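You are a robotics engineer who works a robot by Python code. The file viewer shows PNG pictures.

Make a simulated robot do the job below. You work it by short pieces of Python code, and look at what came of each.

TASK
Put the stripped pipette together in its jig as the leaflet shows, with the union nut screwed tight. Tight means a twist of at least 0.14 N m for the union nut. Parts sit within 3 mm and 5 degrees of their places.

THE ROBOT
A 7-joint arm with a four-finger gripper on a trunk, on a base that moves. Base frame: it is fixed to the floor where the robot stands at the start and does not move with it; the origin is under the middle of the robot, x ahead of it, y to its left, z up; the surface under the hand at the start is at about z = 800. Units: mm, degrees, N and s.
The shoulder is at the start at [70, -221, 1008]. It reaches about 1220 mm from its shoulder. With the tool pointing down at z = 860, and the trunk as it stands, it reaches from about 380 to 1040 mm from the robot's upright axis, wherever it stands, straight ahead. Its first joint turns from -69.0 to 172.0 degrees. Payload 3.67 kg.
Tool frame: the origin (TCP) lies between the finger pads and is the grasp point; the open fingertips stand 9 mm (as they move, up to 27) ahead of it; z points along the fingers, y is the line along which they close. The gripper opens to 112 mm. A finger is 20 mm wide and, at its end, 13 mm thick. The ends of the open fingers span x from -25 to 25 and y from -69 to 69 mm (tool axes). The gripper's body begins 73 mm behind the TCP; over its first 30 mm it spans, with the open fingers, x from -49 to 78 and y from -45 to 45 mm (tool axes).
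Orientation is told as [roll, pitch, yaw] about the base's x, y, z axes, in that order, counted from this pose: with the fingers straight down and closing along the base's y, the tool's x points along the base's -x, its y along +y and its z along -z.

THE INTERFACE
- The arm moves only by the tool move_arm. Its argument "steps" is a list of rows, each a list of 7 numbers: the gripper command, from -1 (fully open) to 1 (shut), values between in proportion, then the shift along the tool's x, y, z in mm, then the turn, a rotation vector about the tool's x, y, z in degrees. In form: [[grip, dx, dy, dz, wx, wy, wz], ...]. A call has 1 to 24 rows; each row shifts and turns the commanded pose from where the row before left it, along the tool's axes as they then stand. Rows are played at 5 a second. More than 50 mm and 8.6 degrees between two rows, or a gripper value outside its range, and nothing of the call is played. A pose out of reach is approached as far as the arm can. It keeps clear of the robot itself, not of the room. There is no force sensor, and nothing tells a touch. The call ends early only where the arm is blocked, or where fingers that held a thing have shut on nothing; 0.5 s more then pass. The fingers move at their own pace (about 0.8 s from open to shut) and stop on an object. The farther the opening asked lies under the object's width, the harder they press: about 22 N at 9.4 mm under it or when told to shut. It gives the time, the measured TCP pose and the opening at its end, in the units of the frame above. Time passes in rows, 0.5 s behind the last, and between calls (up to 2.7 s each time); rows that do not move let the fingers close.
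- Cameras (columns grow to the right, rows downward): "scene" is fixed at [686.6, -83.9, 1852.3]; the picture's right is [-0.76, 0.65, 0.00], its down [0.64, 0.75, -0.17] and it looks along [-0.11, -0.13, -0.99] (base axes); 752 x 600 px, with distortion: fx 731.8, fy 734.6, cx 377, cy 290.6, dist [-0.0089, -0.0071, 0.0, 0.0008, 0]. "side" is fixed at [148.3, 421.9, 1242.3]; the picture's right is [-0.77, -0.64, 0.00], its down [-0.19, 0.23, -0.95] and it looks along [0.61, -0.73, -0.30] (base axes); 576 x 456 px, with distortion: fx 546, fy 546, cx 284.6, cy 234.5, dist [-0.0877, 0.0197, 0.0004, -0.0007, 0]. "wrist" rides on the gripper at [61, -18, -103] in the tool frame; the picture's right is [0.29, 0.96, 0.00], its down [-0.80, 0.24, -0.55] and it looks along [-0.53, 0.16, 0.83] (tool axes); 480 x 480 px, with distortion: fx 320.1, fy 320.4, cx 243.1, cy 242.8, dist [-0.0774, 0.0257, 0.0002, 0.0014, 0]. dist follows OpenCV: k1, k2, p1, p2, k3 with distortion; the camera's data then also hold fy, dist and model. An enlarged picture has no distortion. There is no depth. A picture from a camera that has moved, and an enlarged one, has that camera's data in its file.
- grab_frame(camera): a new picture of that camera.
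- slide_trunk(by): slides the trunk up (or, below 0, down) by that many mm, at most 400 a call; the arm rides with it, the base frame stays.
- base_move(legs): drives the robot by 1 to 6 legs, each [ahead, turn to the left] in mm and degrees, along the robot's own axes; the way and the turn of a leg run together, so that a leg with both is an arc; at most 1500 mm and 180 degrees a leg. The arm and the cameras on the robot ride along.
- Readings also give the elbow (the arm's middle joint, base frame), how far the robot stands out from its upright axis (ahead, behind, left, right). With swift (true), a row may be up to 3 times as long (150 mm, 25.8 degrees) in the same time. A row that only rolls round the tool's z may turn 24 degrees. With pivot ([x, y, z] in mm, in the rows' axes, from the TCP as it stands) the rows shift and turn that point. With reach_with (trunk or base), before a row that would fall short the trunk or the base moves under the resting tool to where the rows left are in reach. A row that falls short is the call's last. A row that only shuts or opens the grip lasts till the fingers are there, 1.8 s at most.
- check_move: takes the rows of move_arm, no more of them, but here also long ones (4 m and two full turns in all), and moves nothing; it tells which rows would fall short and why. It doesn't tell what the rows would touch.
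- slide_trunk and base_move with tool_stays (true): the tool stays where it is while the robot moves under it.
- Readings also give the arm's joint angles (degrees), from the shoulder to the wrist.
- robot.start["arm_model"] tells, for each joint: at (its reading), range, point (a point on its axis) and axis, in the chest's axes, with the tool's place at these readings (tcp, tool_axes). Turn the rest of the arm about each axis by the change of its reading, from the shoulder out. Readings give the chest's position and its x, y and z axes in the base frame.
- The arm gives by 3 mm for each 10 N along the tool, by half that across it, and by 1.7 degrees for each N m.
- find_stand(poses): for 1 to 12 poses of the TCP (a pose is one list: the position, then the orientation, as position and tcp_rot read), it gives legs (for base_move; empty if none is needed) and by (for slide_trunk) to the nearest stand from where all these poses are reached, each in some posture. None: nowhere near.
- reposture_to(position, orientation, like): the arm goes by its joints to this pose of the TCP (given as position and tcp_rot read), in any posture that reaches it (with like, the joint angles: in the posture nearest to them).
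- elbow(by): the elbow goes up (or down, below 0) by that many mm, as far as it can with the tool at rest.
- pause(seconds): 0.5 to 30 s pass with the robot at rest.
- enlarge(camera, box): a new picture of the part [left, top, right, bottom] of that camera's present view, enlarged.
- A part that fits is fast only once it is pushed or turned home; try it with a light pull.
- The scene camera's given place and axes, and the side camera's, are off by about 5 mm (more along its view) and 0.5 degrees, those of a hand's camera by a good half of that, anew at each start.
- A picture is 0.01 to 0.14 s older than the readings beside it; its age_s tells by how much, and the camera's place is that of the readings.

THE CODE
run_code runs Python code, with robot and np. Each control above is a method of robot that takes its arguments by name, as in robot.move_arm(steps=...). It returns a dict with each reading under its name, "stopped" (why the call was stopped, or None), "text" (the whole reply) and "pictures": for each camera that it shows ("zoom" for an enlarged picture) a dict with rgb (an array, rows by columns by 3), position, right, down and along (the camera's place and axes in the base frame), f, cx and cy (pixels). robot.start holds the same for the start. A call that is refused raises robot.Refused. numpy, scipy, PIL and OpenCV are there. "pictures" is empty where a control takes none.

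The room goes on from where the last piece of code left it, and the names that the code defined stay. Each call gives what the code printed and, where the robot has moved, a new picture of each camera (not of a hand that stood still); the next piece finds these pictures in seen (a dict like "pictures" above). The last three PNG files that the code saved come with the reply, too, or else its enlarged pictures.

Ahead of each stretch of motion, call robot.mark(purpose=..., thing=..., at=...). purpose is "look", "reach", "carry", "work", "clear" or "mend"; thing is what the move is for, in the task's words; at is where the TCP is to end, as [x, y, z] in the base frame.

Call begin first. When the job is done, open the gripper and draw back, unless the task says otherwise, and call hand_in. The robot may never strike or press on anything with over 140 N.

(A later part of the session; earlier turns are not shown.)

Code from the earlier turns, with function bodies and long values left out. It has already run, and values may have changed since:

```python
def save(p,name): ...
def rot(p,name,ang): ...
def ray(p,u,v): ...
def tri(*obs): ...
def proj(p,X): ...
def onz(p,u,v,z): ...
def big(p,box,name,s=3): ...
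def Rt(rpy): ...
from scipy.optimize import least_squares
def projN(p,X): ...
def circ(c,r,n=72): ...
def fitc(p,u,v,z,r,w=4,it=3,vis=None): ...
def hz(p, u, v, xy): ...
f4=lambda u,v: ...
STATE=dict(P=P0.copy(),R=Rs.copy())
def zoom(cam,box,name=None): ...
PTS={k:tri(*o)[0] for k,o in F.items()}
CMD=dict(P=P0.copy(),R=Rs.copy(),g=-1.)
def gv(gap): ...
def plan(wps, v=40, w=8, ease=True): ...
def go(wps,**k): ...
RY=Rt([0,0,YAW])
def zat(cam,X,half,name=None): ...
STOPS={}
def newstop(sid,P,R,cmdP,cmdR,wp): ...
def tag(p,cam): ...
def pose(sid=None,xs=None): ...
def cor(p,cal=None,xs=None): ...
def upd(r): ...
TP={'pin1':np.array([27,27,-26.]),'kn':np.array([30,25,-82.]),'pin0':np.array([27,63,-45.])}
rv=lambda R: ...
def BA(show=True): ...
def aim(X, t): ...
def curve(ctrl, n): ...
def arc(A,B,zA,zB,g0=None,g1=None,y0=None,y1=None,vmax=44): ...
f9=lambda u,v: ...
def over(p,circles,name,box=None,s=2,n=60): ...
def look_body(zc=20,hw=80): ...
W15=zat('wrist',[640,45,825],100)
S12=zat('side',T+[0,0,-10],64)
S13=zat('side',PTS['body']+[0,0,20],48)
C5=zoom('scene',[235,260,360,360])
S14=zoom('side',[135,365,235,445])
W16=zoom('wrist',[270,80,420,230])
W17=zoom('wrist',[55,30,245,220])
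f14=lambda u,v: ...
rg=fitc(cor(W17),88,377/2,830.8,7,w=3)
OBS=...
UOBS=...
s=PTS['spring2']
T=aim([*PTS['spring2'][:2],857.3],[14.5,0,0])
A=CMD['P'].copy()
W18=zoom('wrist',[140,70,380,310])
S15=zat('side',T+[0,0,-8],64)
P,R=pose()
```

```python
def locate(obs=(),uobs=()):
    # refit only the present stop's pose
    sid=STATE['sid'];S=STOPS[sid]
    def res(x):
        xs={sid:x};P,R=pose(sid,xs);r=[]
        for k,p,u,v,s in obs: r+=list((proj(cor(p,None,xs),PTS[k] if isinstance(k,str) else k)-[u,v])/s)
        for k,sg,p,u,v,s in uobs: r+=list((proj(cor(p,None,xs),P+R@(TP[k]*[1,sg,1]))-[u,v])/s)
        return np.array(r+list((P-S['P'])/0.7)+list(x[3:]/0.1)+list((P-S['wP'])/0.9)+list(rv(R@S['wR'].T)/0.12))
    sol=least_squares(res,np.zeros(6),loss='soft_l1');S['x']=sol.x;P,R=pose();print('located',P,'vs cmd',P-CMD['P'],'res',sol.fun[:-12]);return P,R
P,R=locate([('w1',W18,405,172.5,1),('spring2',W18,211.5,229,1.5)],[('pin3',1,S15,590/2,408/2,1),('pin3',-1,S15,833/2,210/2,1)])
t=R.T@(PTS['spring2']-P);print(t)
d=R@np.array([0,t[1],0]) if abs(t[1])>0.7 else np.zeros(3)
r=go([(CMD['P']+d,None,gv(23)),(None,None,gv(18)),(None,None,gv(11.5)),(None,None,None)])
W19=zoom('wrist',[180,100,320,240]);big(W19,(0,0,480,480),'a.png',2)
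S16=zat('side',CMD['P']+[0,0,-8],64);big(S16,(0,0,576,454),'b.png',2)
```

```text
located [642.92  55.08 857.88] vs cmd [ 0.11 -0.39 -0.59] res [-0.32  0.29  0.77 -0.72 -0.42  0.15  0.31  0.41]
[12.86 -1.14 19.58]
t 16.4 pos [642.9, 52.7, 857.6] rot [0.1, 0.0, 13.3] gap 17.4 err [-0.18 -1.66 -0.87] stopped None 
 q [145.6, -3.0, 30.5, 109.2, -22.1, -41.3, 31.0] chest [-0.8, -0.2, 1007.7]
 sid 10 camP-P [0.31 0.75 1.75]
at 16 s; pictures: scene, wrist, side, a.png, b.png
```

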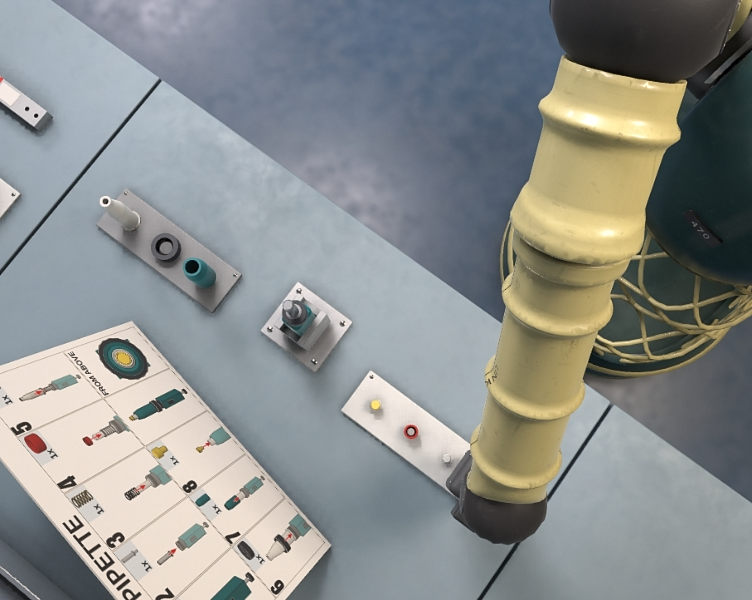

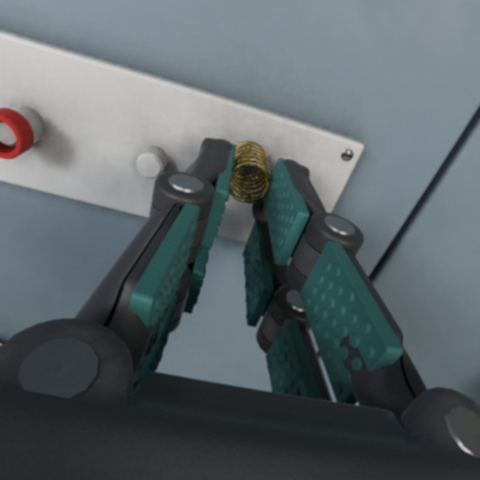

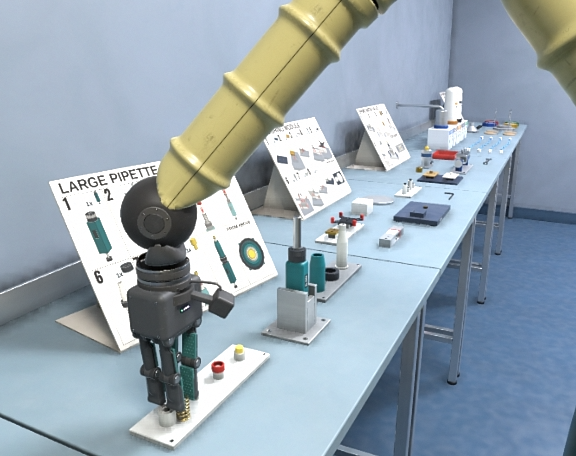

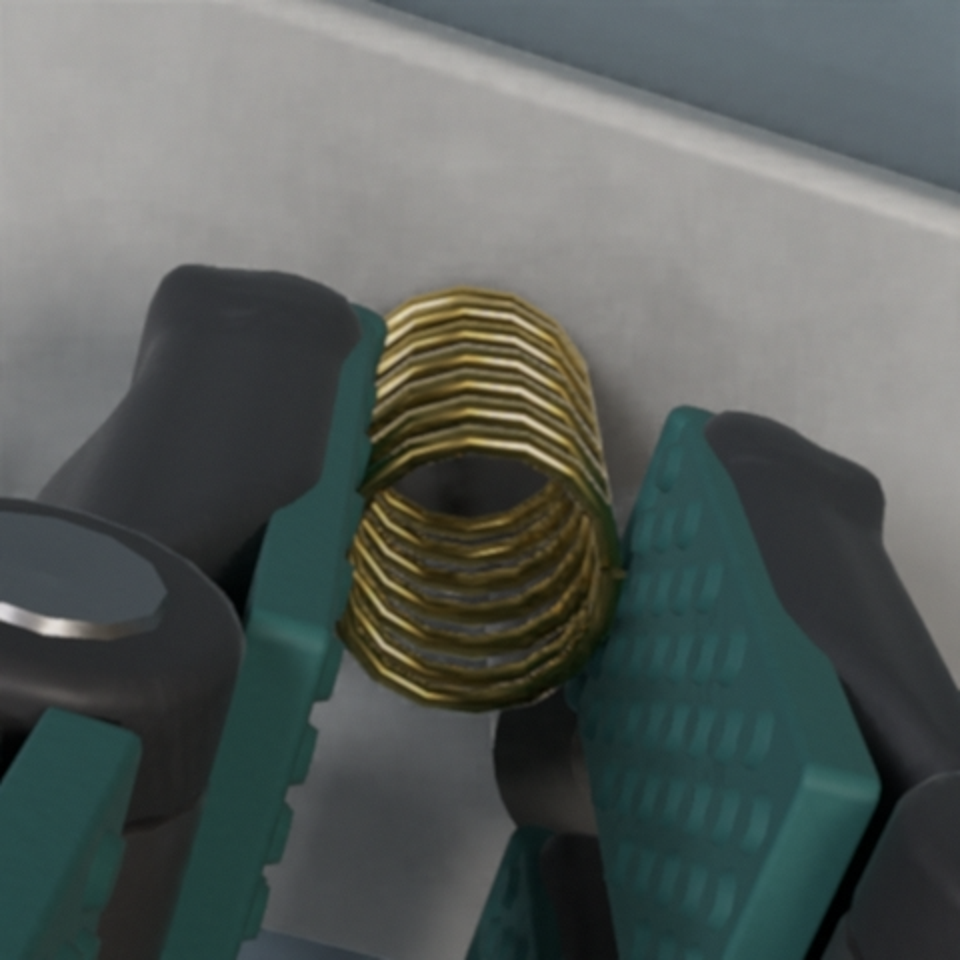

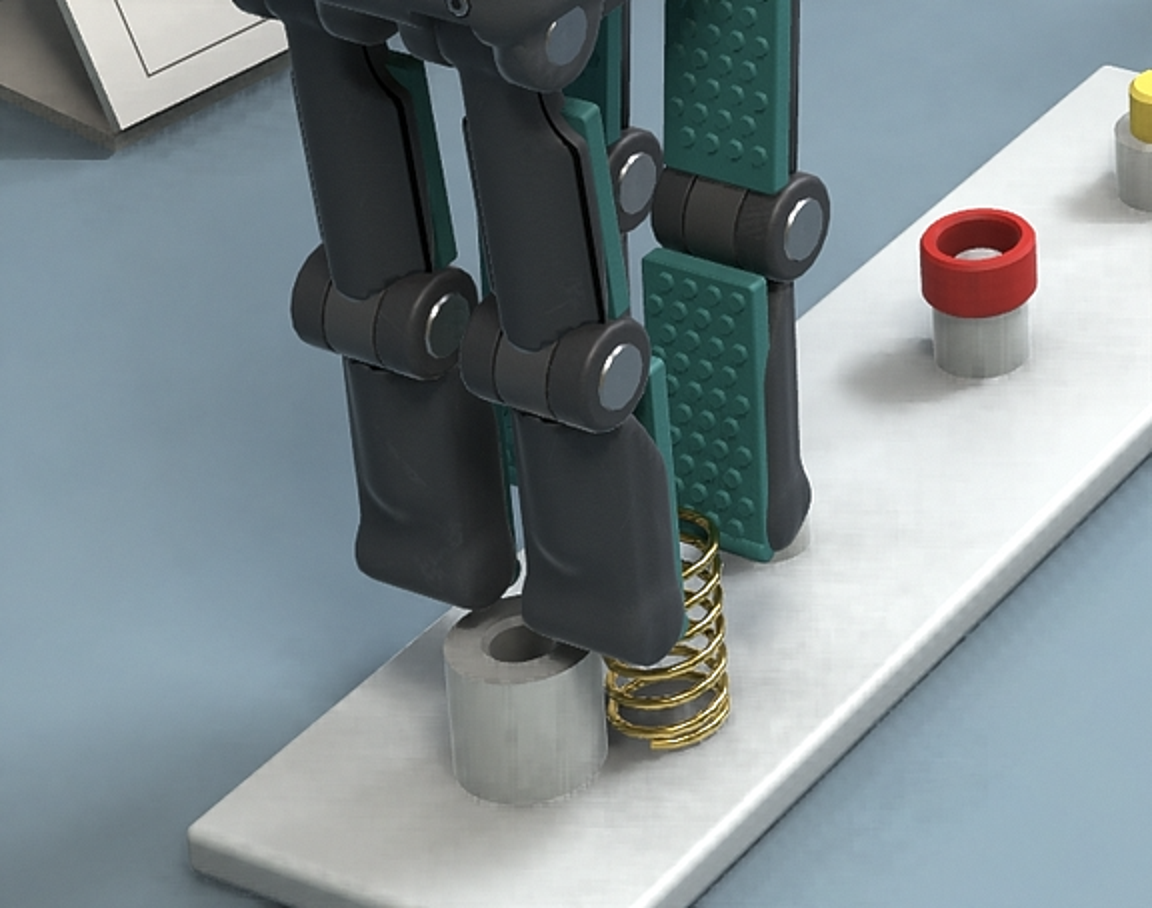

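```python
f=fitc(cor(C5),317,267,1004.7,5,w=3);PT,e=tri((cor(C5),*f[0]),(cor(S13),289.5,104));print(f,PT,e)
T=np.array([*PT[:2],1063])-RY@np.array([12.9,0,0])
robot.mark(purpose='carry',thing='spring',at=[float(T[0]),float(T[1]),1002.])
A=CMD['P']+[0,0,26]
r=go([(A,None,None,13)]+arc(A,T,1075,1105)+[(None,None,None)])
W20=zoom('wrist',[180,100,320,240]);big(W20,(0,0,480,480),'a.png',2)
S17=zat('side',PT+[0,0,35],48);big(S17,(130,0,430,454),'b.png',3)
W21=zat('wrist',[668,-258,840],70);big(W21,(0,0,480,480),'c.png',2)
```

```text
(array([318.38, 268.73]), np.float64(10.022717244516867), np.float64(0.012069454672809066), np.int64(69)) [ 684.68 -253.81 1004.83] [ 0.07  0.06 -0.01]
t 19.8 pos [695.8, -250.6, 1064.5] rot [0.0, 0.0, 13.3] gap 17.4 err [-1.43  0.24  1.5 ] stopped None 
 q [159.1, 24.0, 19.4, 102.2, -31.1, -67.3, 11.2] chest [-0.9, -0.2, 1007.5]
 sid 11 camP-P [-1.65 -0.62  1.38]
at 20 s; pictures: scene, wrist, side, a.png, b.png, c.png
```

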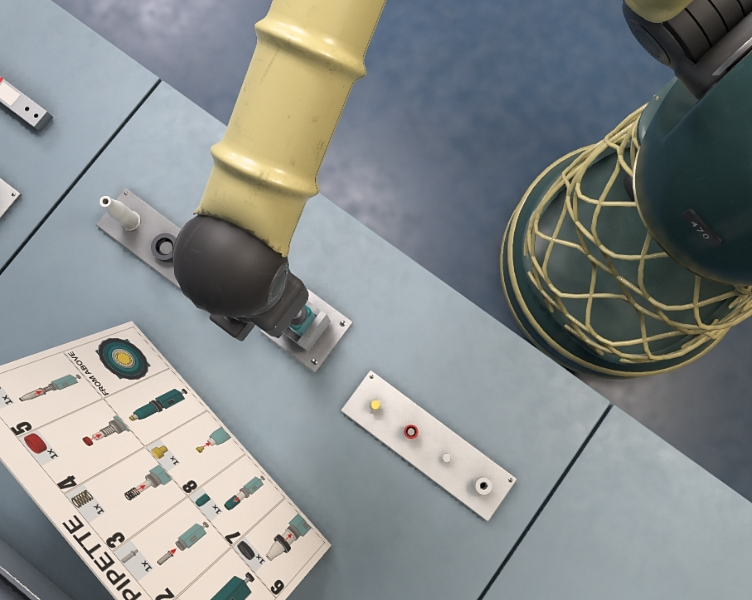

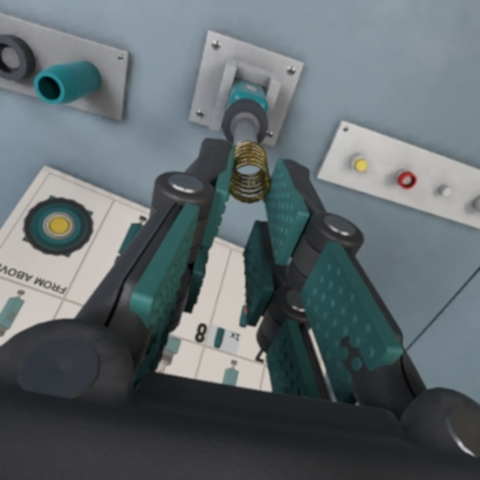

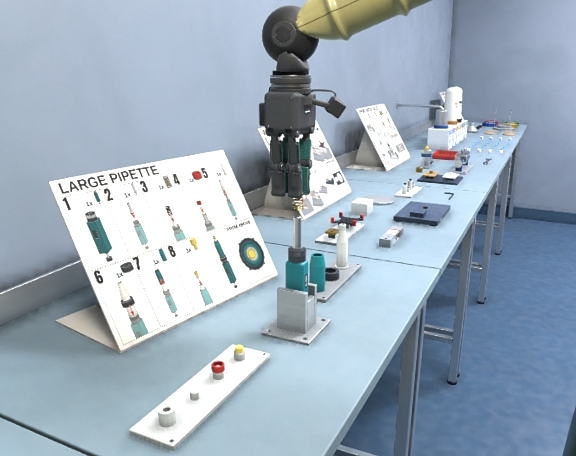

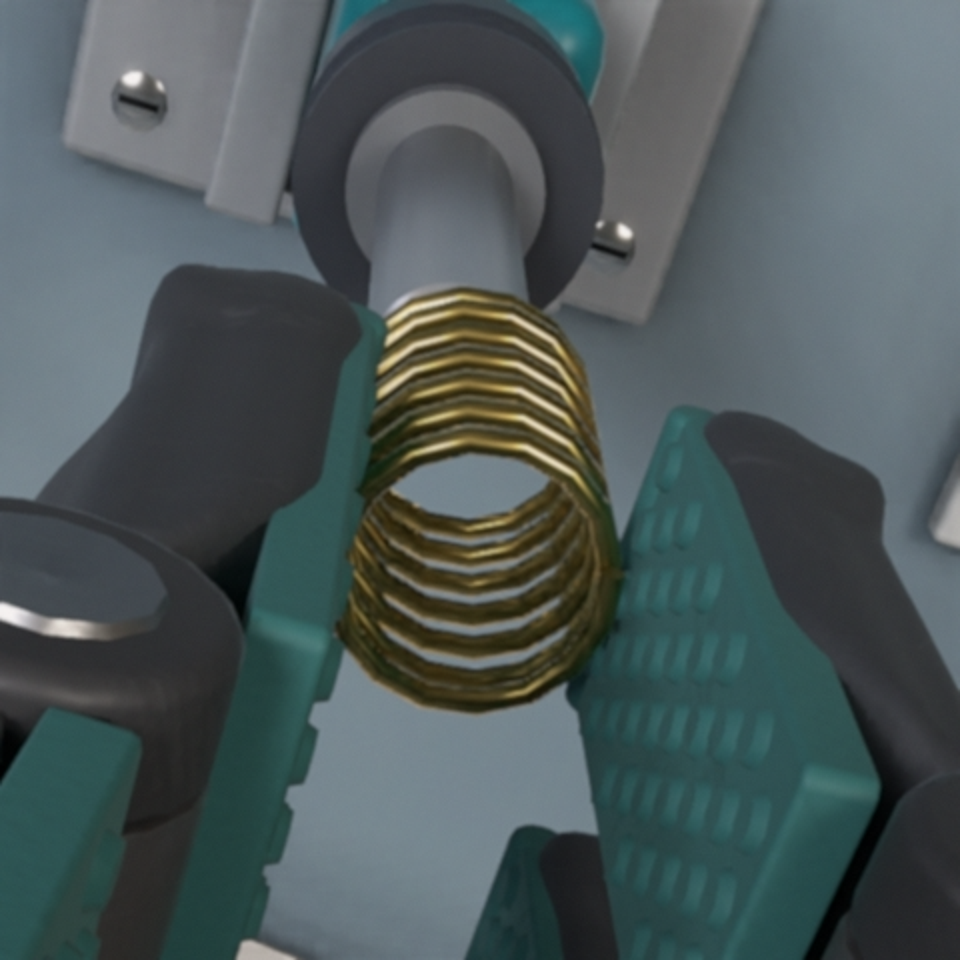

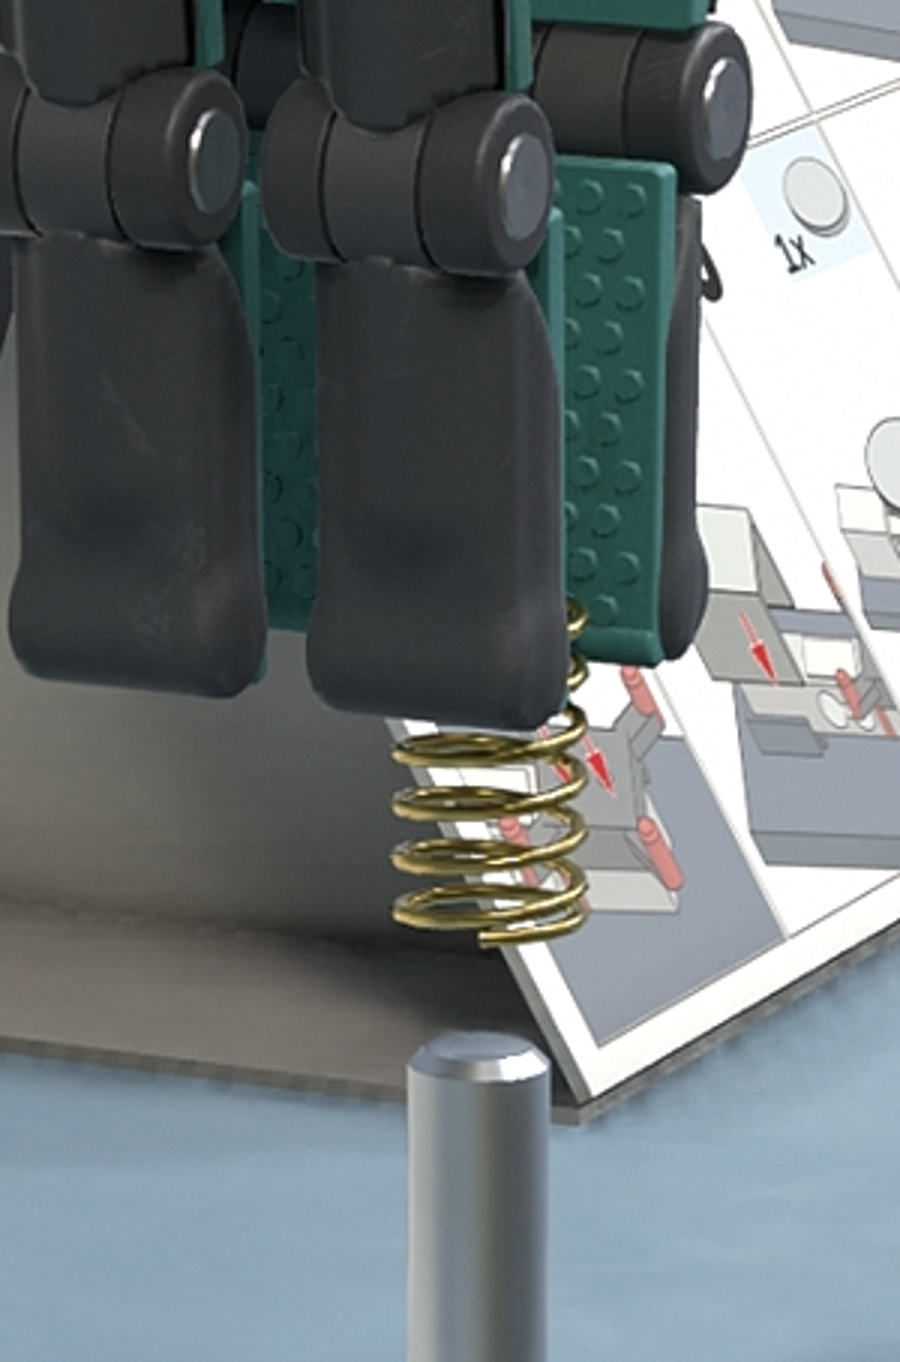

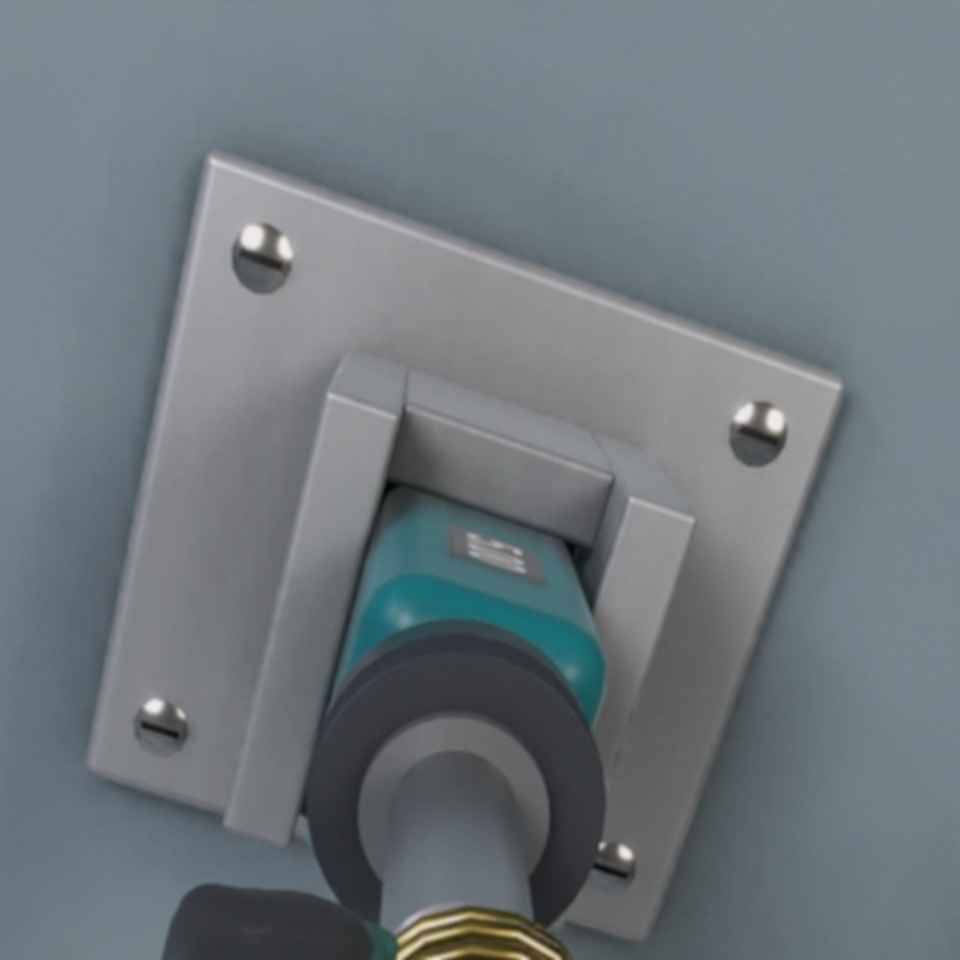

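```python
def pin(gap):
    y=gap/2+12.6;return np.array([25.7,y,-79+np.sqrt(55.7**2-(y-28.2)**2)])
def F_(x0,y0,s): return lambda u,v:(x0+(u+.5)/s-.5,y0+(v+.5)/s-.5)
f17=F_(130,0,3);TPX={'pin':pin(17.4)};TP['tmp']=pin(17.4)
fb=fitc(cor(W20),224,91,948.8,15,w=3);print(fb)
P,R=locate([('j1',W21,131.3,129,1),('j2',W21,379,216.5,1),('j4',W21,80.5,363,1),('body',W20,*fb[0],1)],[('tmp',1,S17,*f17(525,187),1),('tmp',-1,S17,*f17(727,107),1)]);del TP['tmp']
sb=tri((cor(S17),*f17(490,924)),(cor(W20),473/2,405/2));print(sb,R.T@(sb[0]-P))
print([hz(cor(S17),*f17(*a),PT[:2]) for a in[(392,915),(588,900),(408,1100),(550,1100),(479,1047)]])
s=sb[0];over(W20,[(s,8.75),(s+[0,0,29],8.75),(PT-[0,0,1.5],6.5),(PT-[0,0,53],6.5)],'a.png',(130,30,330,370),3)
```

```text
(array([223.24,  90.99]), np.float64(30.523004290150528), np.float64(0.10499177351737021), np.int64(42))
located [ 695.51 -250.42 1065.85] vs cmd [-1.73  0.41  2.85] res [ 0.26 -0.47  0.27  0.08  0.31 -0.61 -0.36  2.23  0.5  -0.53 -1.02  0.78]
(array([ 682.7 , -252.94, 1017.12]), array([-0.13, -0.08, -0.05])) [12.99  0.45 48.75]
[array([  -8.11, 1017.49]), array([   9.82, 1018.98]), array([ -6.6 , 999.91]), array([  6.48, 999.97]), array([  -0.08, 1005.  ])]
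at 20 s; pictures: a.png
```

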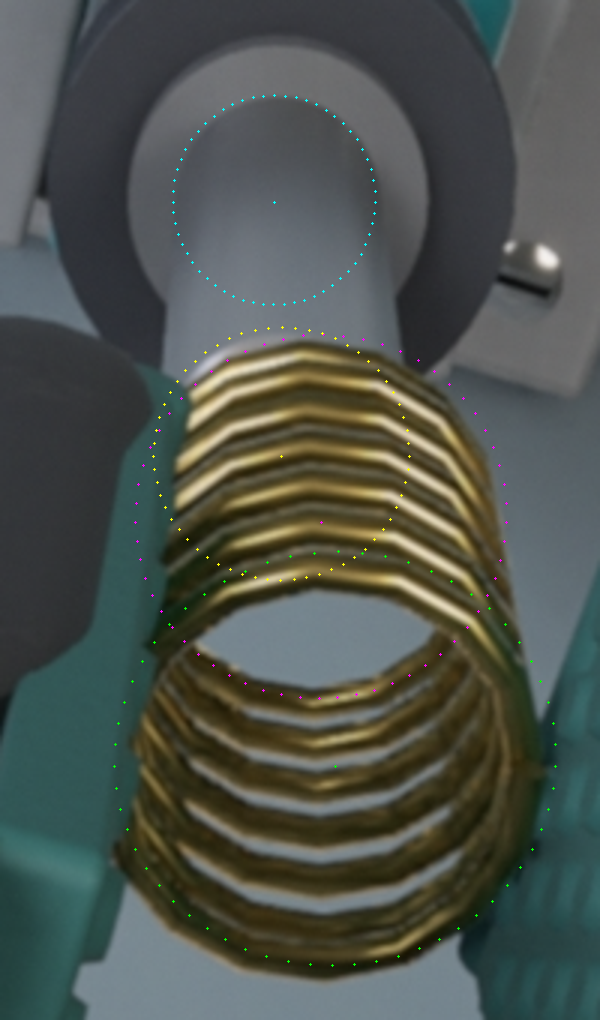

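```python
A=CMD['P']+[0.9,-0.1,-6]
r=go([(A,None,None),(A+[0,0,-14],None,None,3.5)])
W22=zoom('wrist',[180,80,320,220]);big(W22,(0,0,480,480),'a.png',2)
S18=zat('side',PT+[0,0,5],48);big(S18,(130,0,430,454),'b.png',3)
```

```text
t 21.1 pos [698.9, -251.4, 1042.9] rot [0.1, 0.0, 13.3] gap 17.4 err [ 0.77 -0.46 -0.1 ] stopped None 
 q [157.8, 23.8, 18.8, 103.1, -31.6, -65.0, 11.5] chest [-0.8, -0.3, 1007.5]
 sid 12 camP-P [-1.27  0.95  0.57]
at 21 s; pictures: scene, wrist, side, a.png, b.png
```

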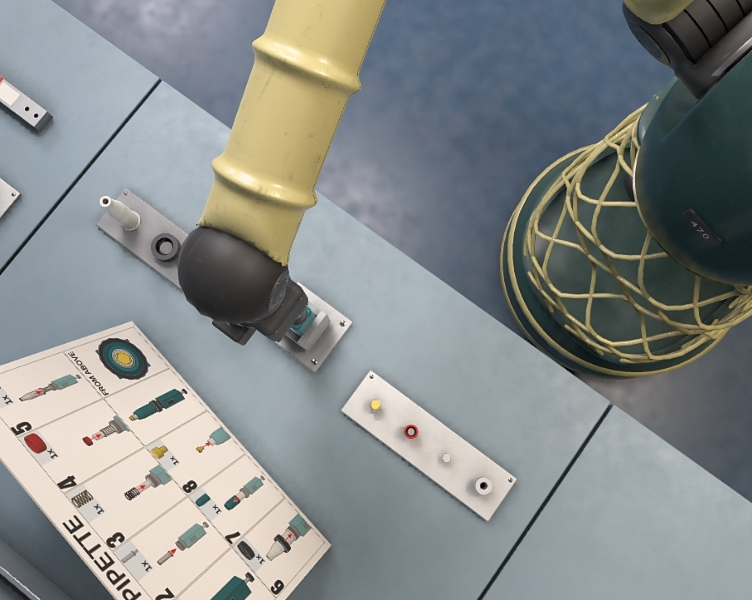

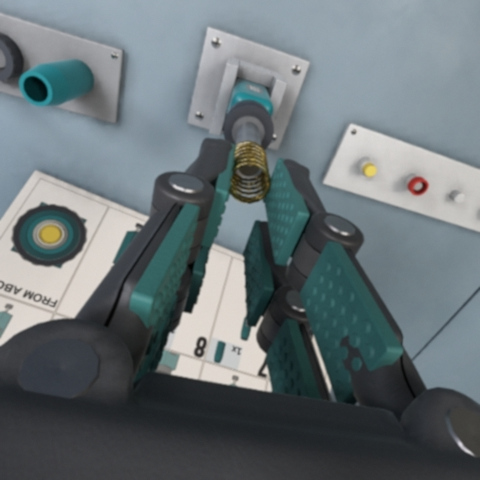

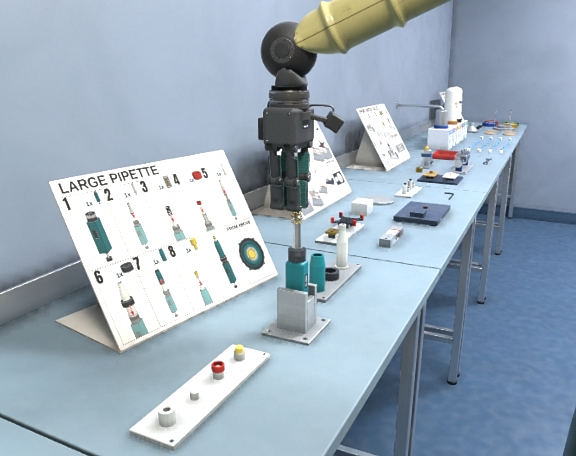

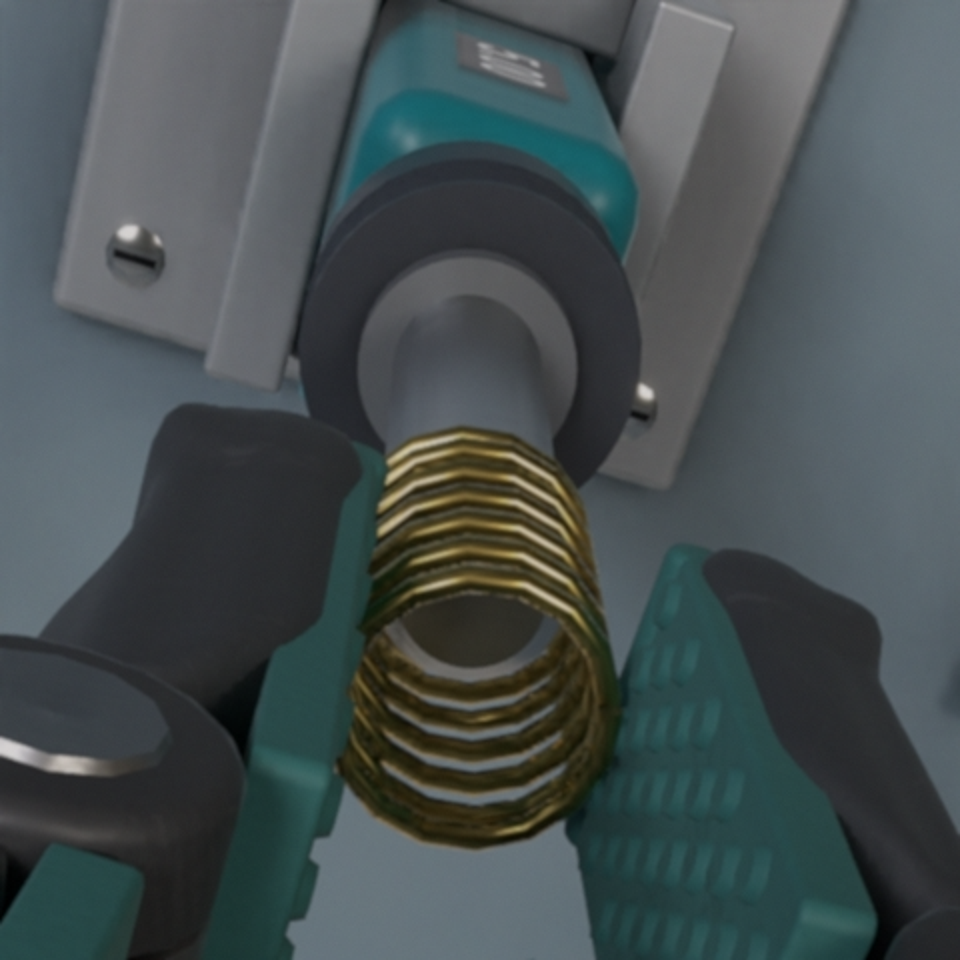

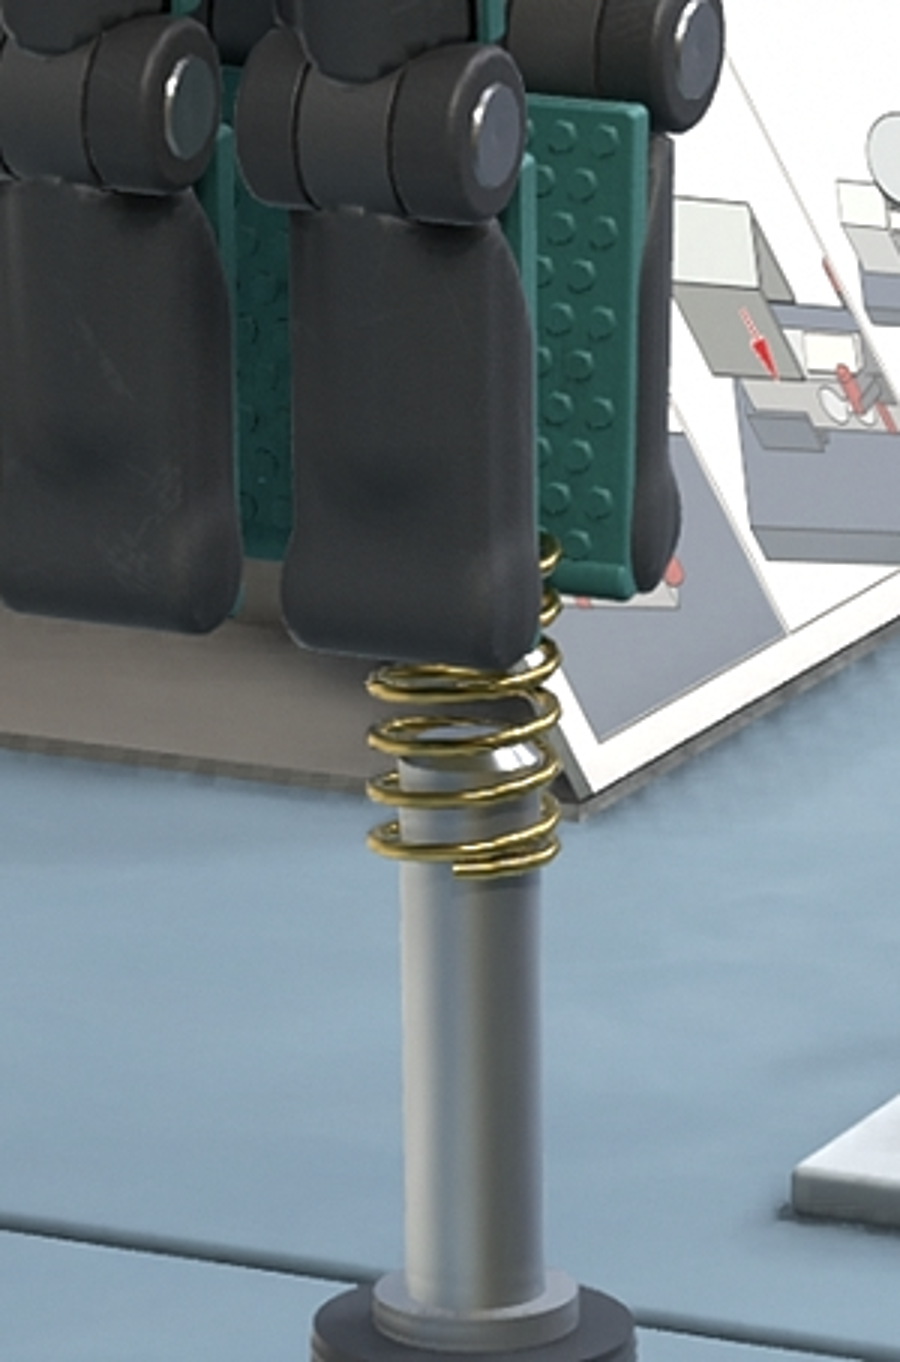

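```python
A=CMD['P']+[-1.3,-0.3,-6]
r=go([(A,None,None),([A[0],A[1],1005],None,None,9),([A[0],A[1],1000.3],None,None,3)])
W22=zoom('wrist',[180,80,320,220]);big(W22,(0,0,480,480),'a.png',2)
S18=zat('side',PT+[0,0,-10],48);big(S18,(130,60,430,454),'b.png',3)
```

```text
t 22.7 pos [696.1, -253.0, 1000.2] rot [0.1, 0.0, 13.3] gap 17.4 err [-0.73 -1.76 -0.1 ] stopped None 
 q [155.8, 24.1, 18.0, 105.7, -33.4, -60.7, 12.7] chest [-0.9, -0.4, 1007.7]
 sid 13 camP-P [-0.08  0.86  1.35]
at 23 s; pictures: scene, wrist, side, a.png, b.png
```

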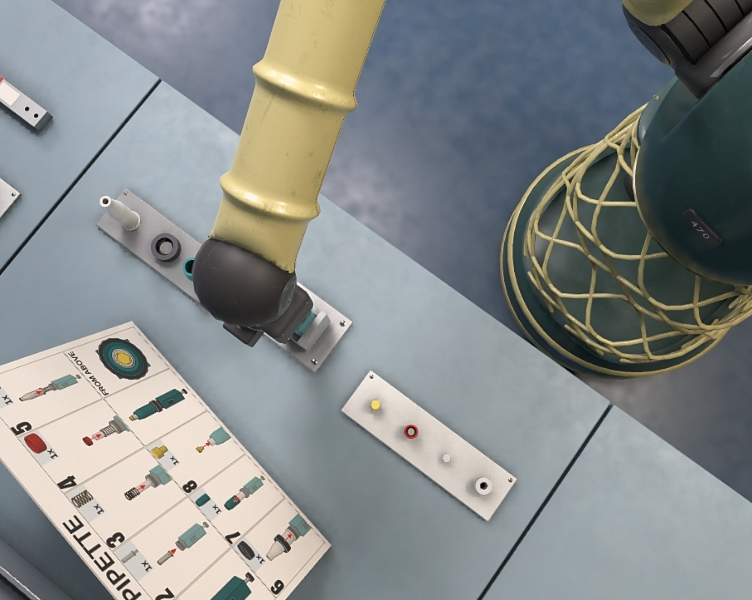

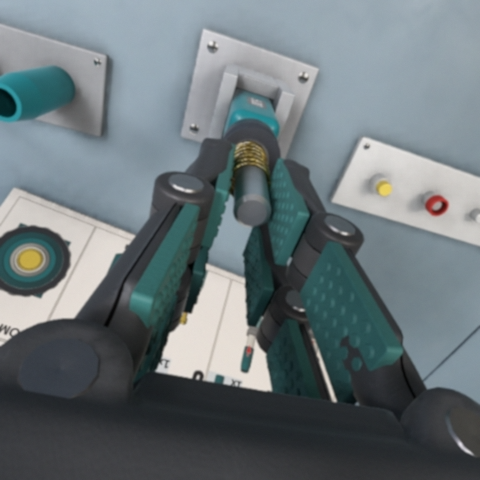

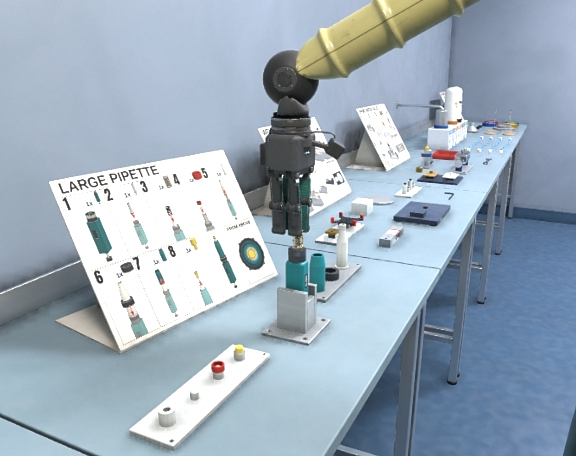

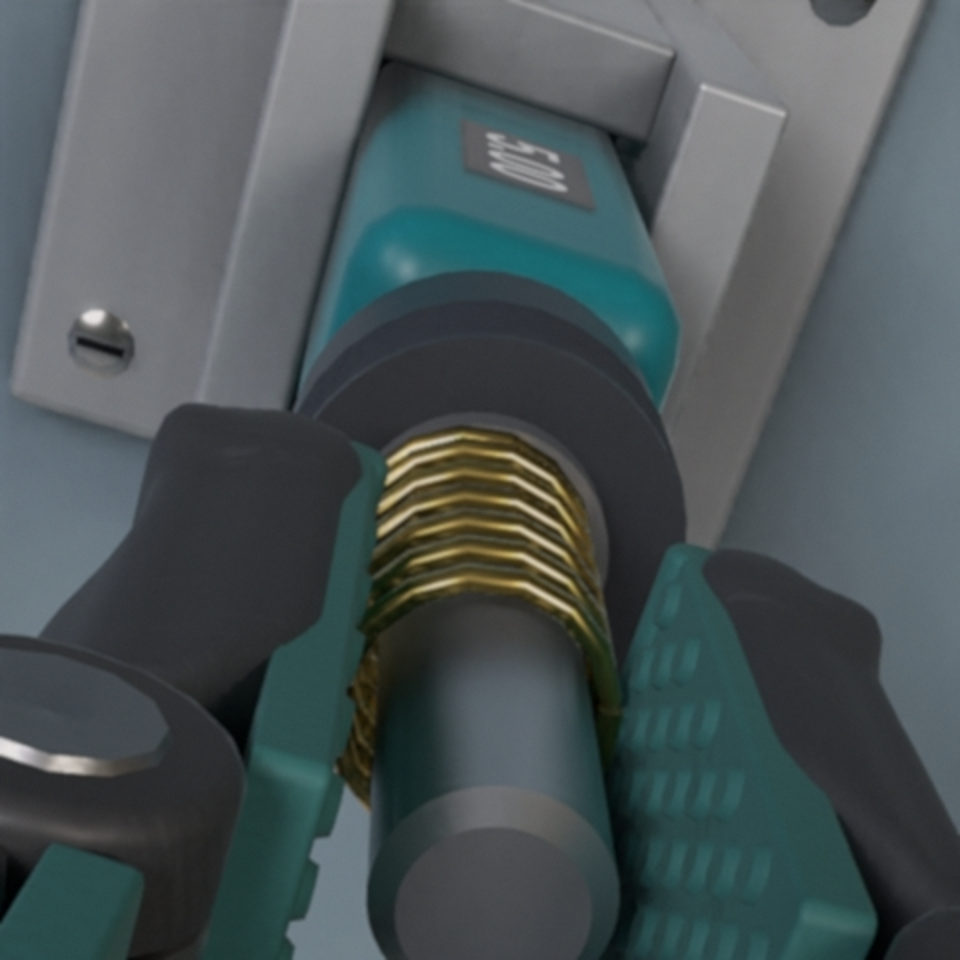

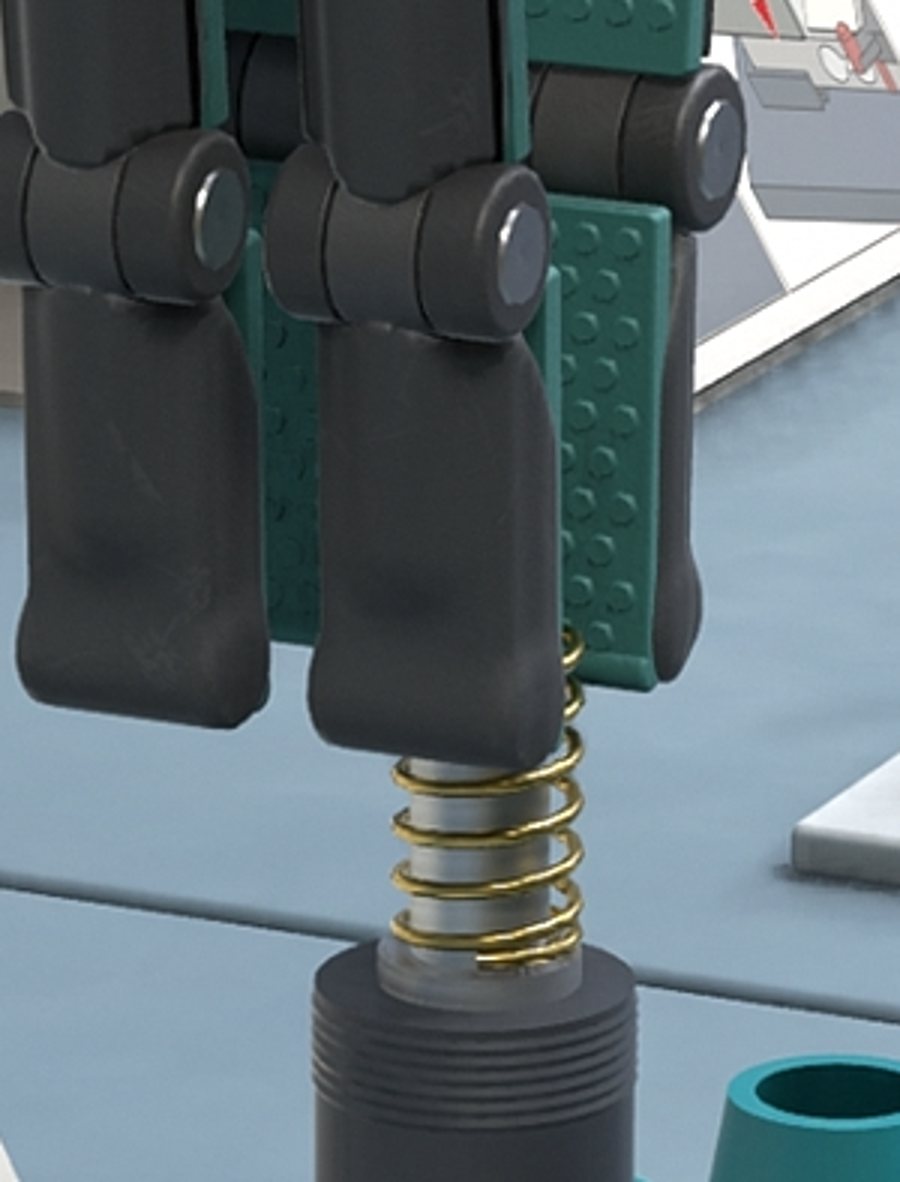

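```python
A=CMD['P']+[0,0,44]
robot.mark(purpose='clear',thing='spring',at=A.tolist())
r=go([(None,None,gv(32)),(A,None,None,22)])
T=np.array([*PTS['ring'][:2],868])-RY@np.array([14.5,0,0])
robot.mark(purpose='reach',thing='red seal ring',at=[float(T[0]),float(T[1]),848.])
r=go(arc(A,T,1075,1020))
W23=zoom('wrist',[180,90,320,230]);big(W23,(0,0,480,480),'a.png',2)
S19=zat('side',T+[0,0,-10],56);big(S19,(0,0,576,454),'b.png',2)
S20=zat('side',PTS['body']+[0,0,20],48);C6=zoom('scene',[235,260,360,360])
save(np.hstack([S20['rgb'][:,150:430],C6['rgb'][50:504,100:560]]),'c.png')
```

```text
t 24.0 pos [696.2, -250.7, 1047.2] rot [0.1, 0.0, 13.1] gap 32.0 err [-0.63  0.54  2.9 ] stopped None 
 q [158.3, 23.8, 18.7, 103.3, -31.3, -65.1, 11.4] chest [-0.8, -0.4, 1007.7]
 sid 14 camP-P [ 0.44  0.61 -0.56]
t 26.5 pos [679.6, -43.9, 868.3] rot [0.1, 0.0, 13.4] gap 32.0 err [-0.97 -0.02  0.3 ] stopped None 
 q [144.8, 6.1, 26.2, 109.0, -28.3, -44.1, 26.8] chest [-0.9, -0.3, 1007.7]
 sid 15 camP-P [-0.64  0.6   2.04]
at 27 s; pictures: scene, wrist, side, a.png, b.png, c.png
```

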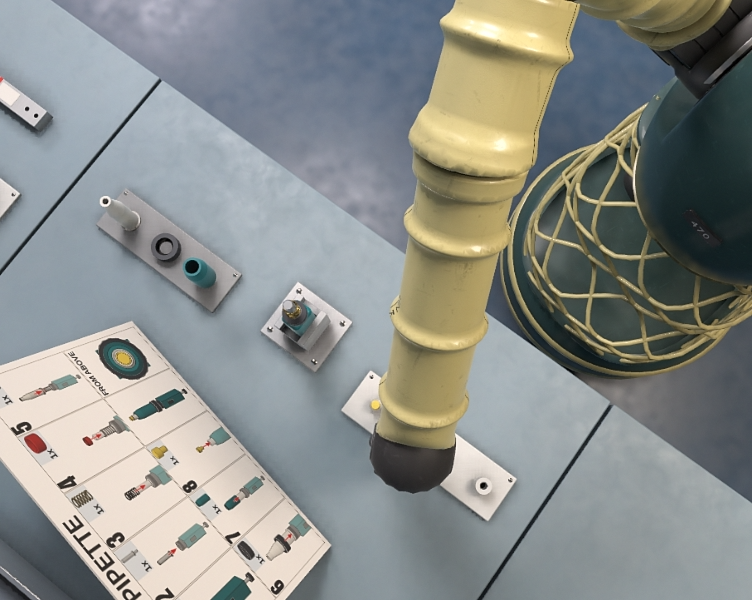

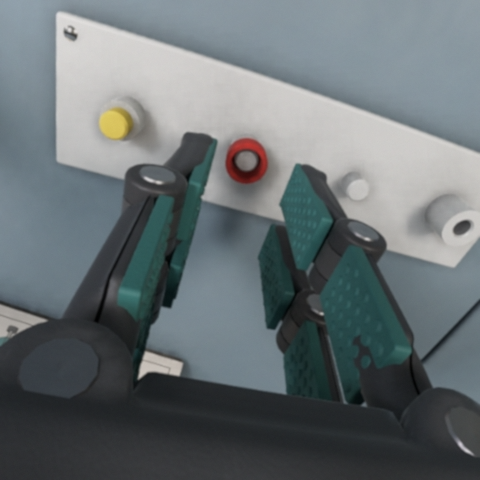

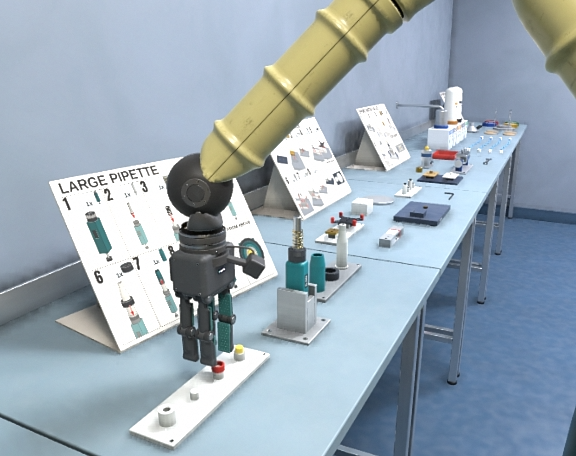

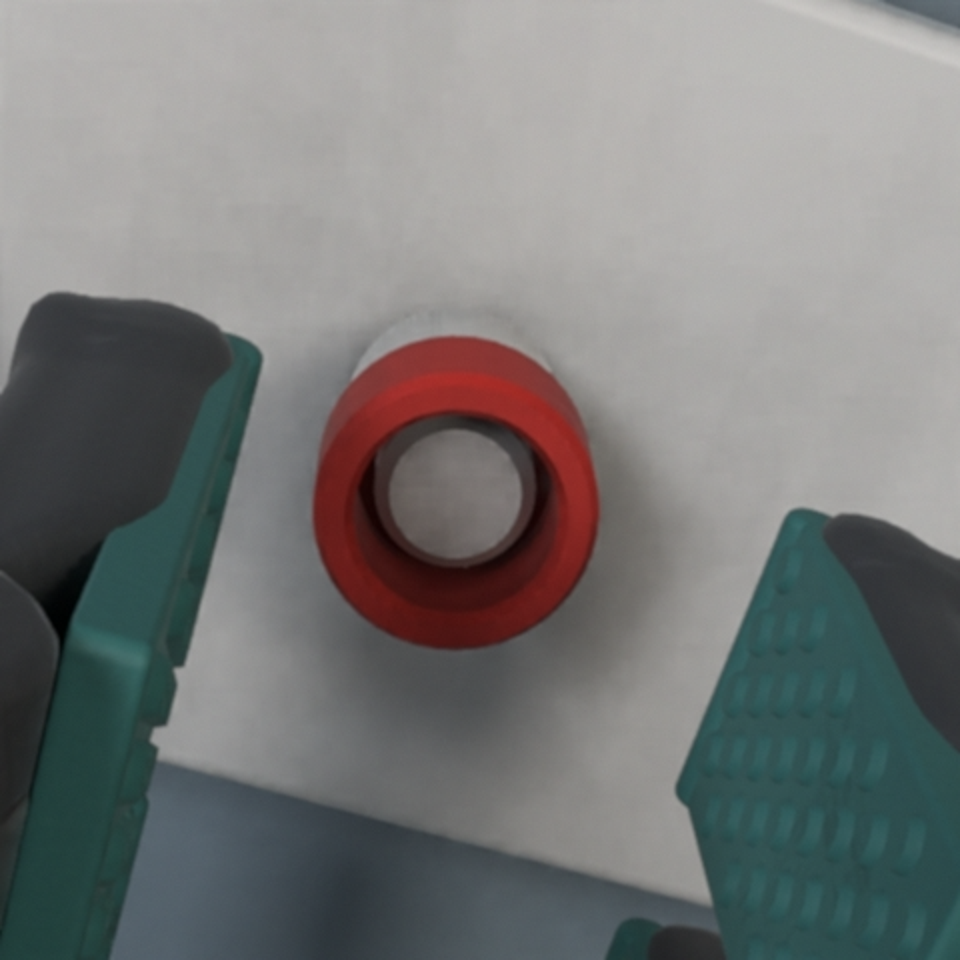

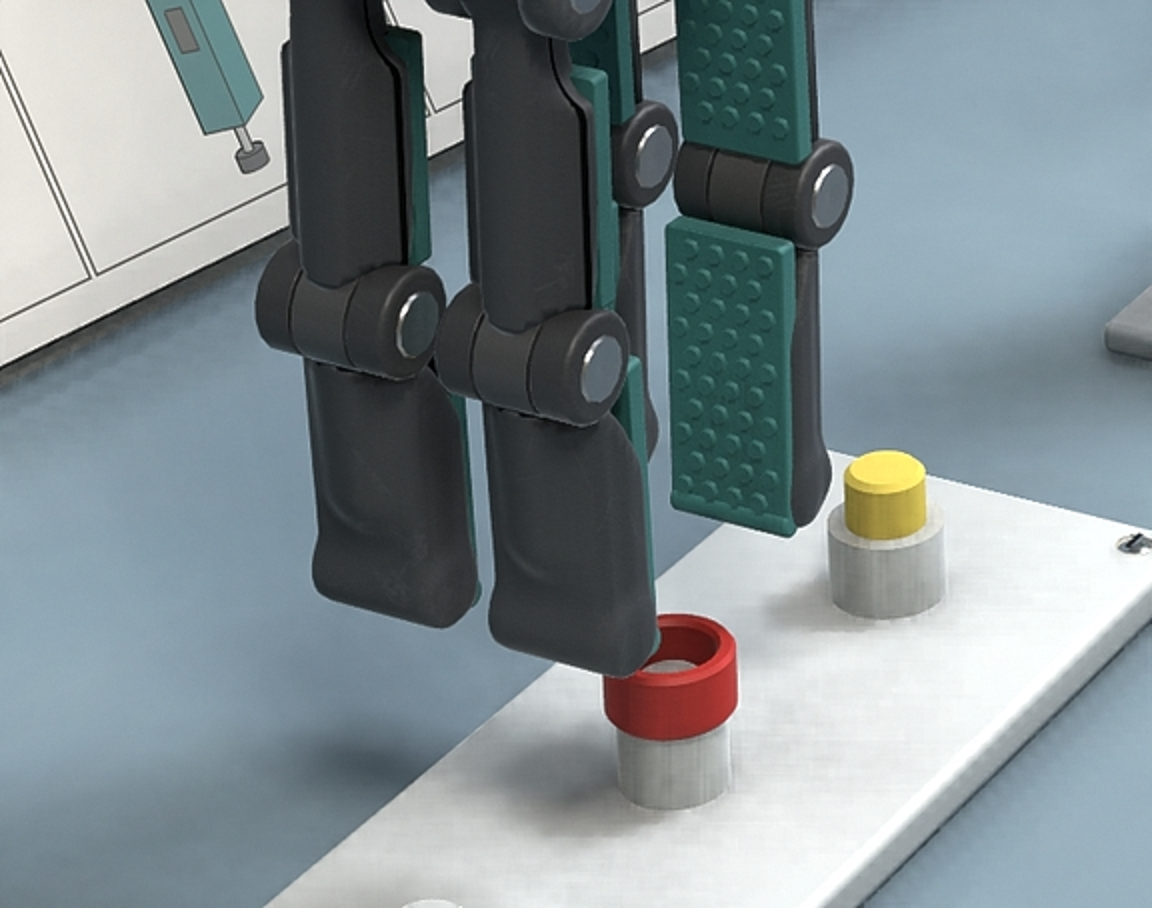

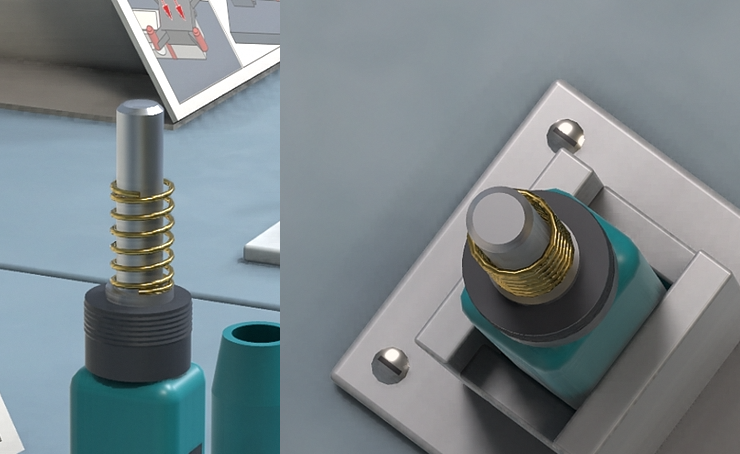

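```python
P,R=locate([('ring',W23,228.3,258.5,1.5)],[('pin3',1,S19,603/2,369/2,1),('pin3',-1,S19,830/2,195/2,1)]);print(R.T@(PTS['ring']-P))
W24=zoom('wrist',[45,15,175,145]);ff=fitc(cor(W24),*proj(cor(W24),PTS['filter']-[0,0,0.8]),828.5,6.2,w=5);print(ff,onz(cor(W24),*ff[0],828.5))
T=np.array([CMD['P'][0]+0.1,CMD['P'][1]-0.2,847.7])
r=go([(T+[0,0,3],None,None,9),(T,None,gv(27)),(None,None,gv(20)),(None,None,gv(11)),(None,None,None)])
W25=zoom('wrist',[180,100,320,240]);big(W25,(0,0,480,480),'a.png',2)
S21=zat('side',T+[0,0,-5],56);big(S21,(0,0,576,454),'b.png',2)
```

```text
located [679.55 -43.03 868.65] vs cmd [-1.03  0.85  0.65] res [ 0.02 -0.78  0.77 -0.15  0.68  0.35]
[13.66 -1.12 37.92]
(array([261.9 , 408.94]), np.float64(12.449697011827096), np.float64(0.017064971348584645), np.int64(72)) [ 680.67 -105.57  828.5 ]
t 28.3 pos [681.0, -43.1, 848.2] rot [0.2, 0.1, 13.1] gap 19.0 err [0.33 0.98 0.5 ] stopped None 
 q [143.4, 5.4, 25.4, 109.4, -28.7, -42.1, 27.0] chest [-0.8, -0.2, 1007.7]
 sid 16 camP-P [-0.58 -0.55  0.76]
at 28 s; pictures: scene, wrist, side, a.png, b.png
```

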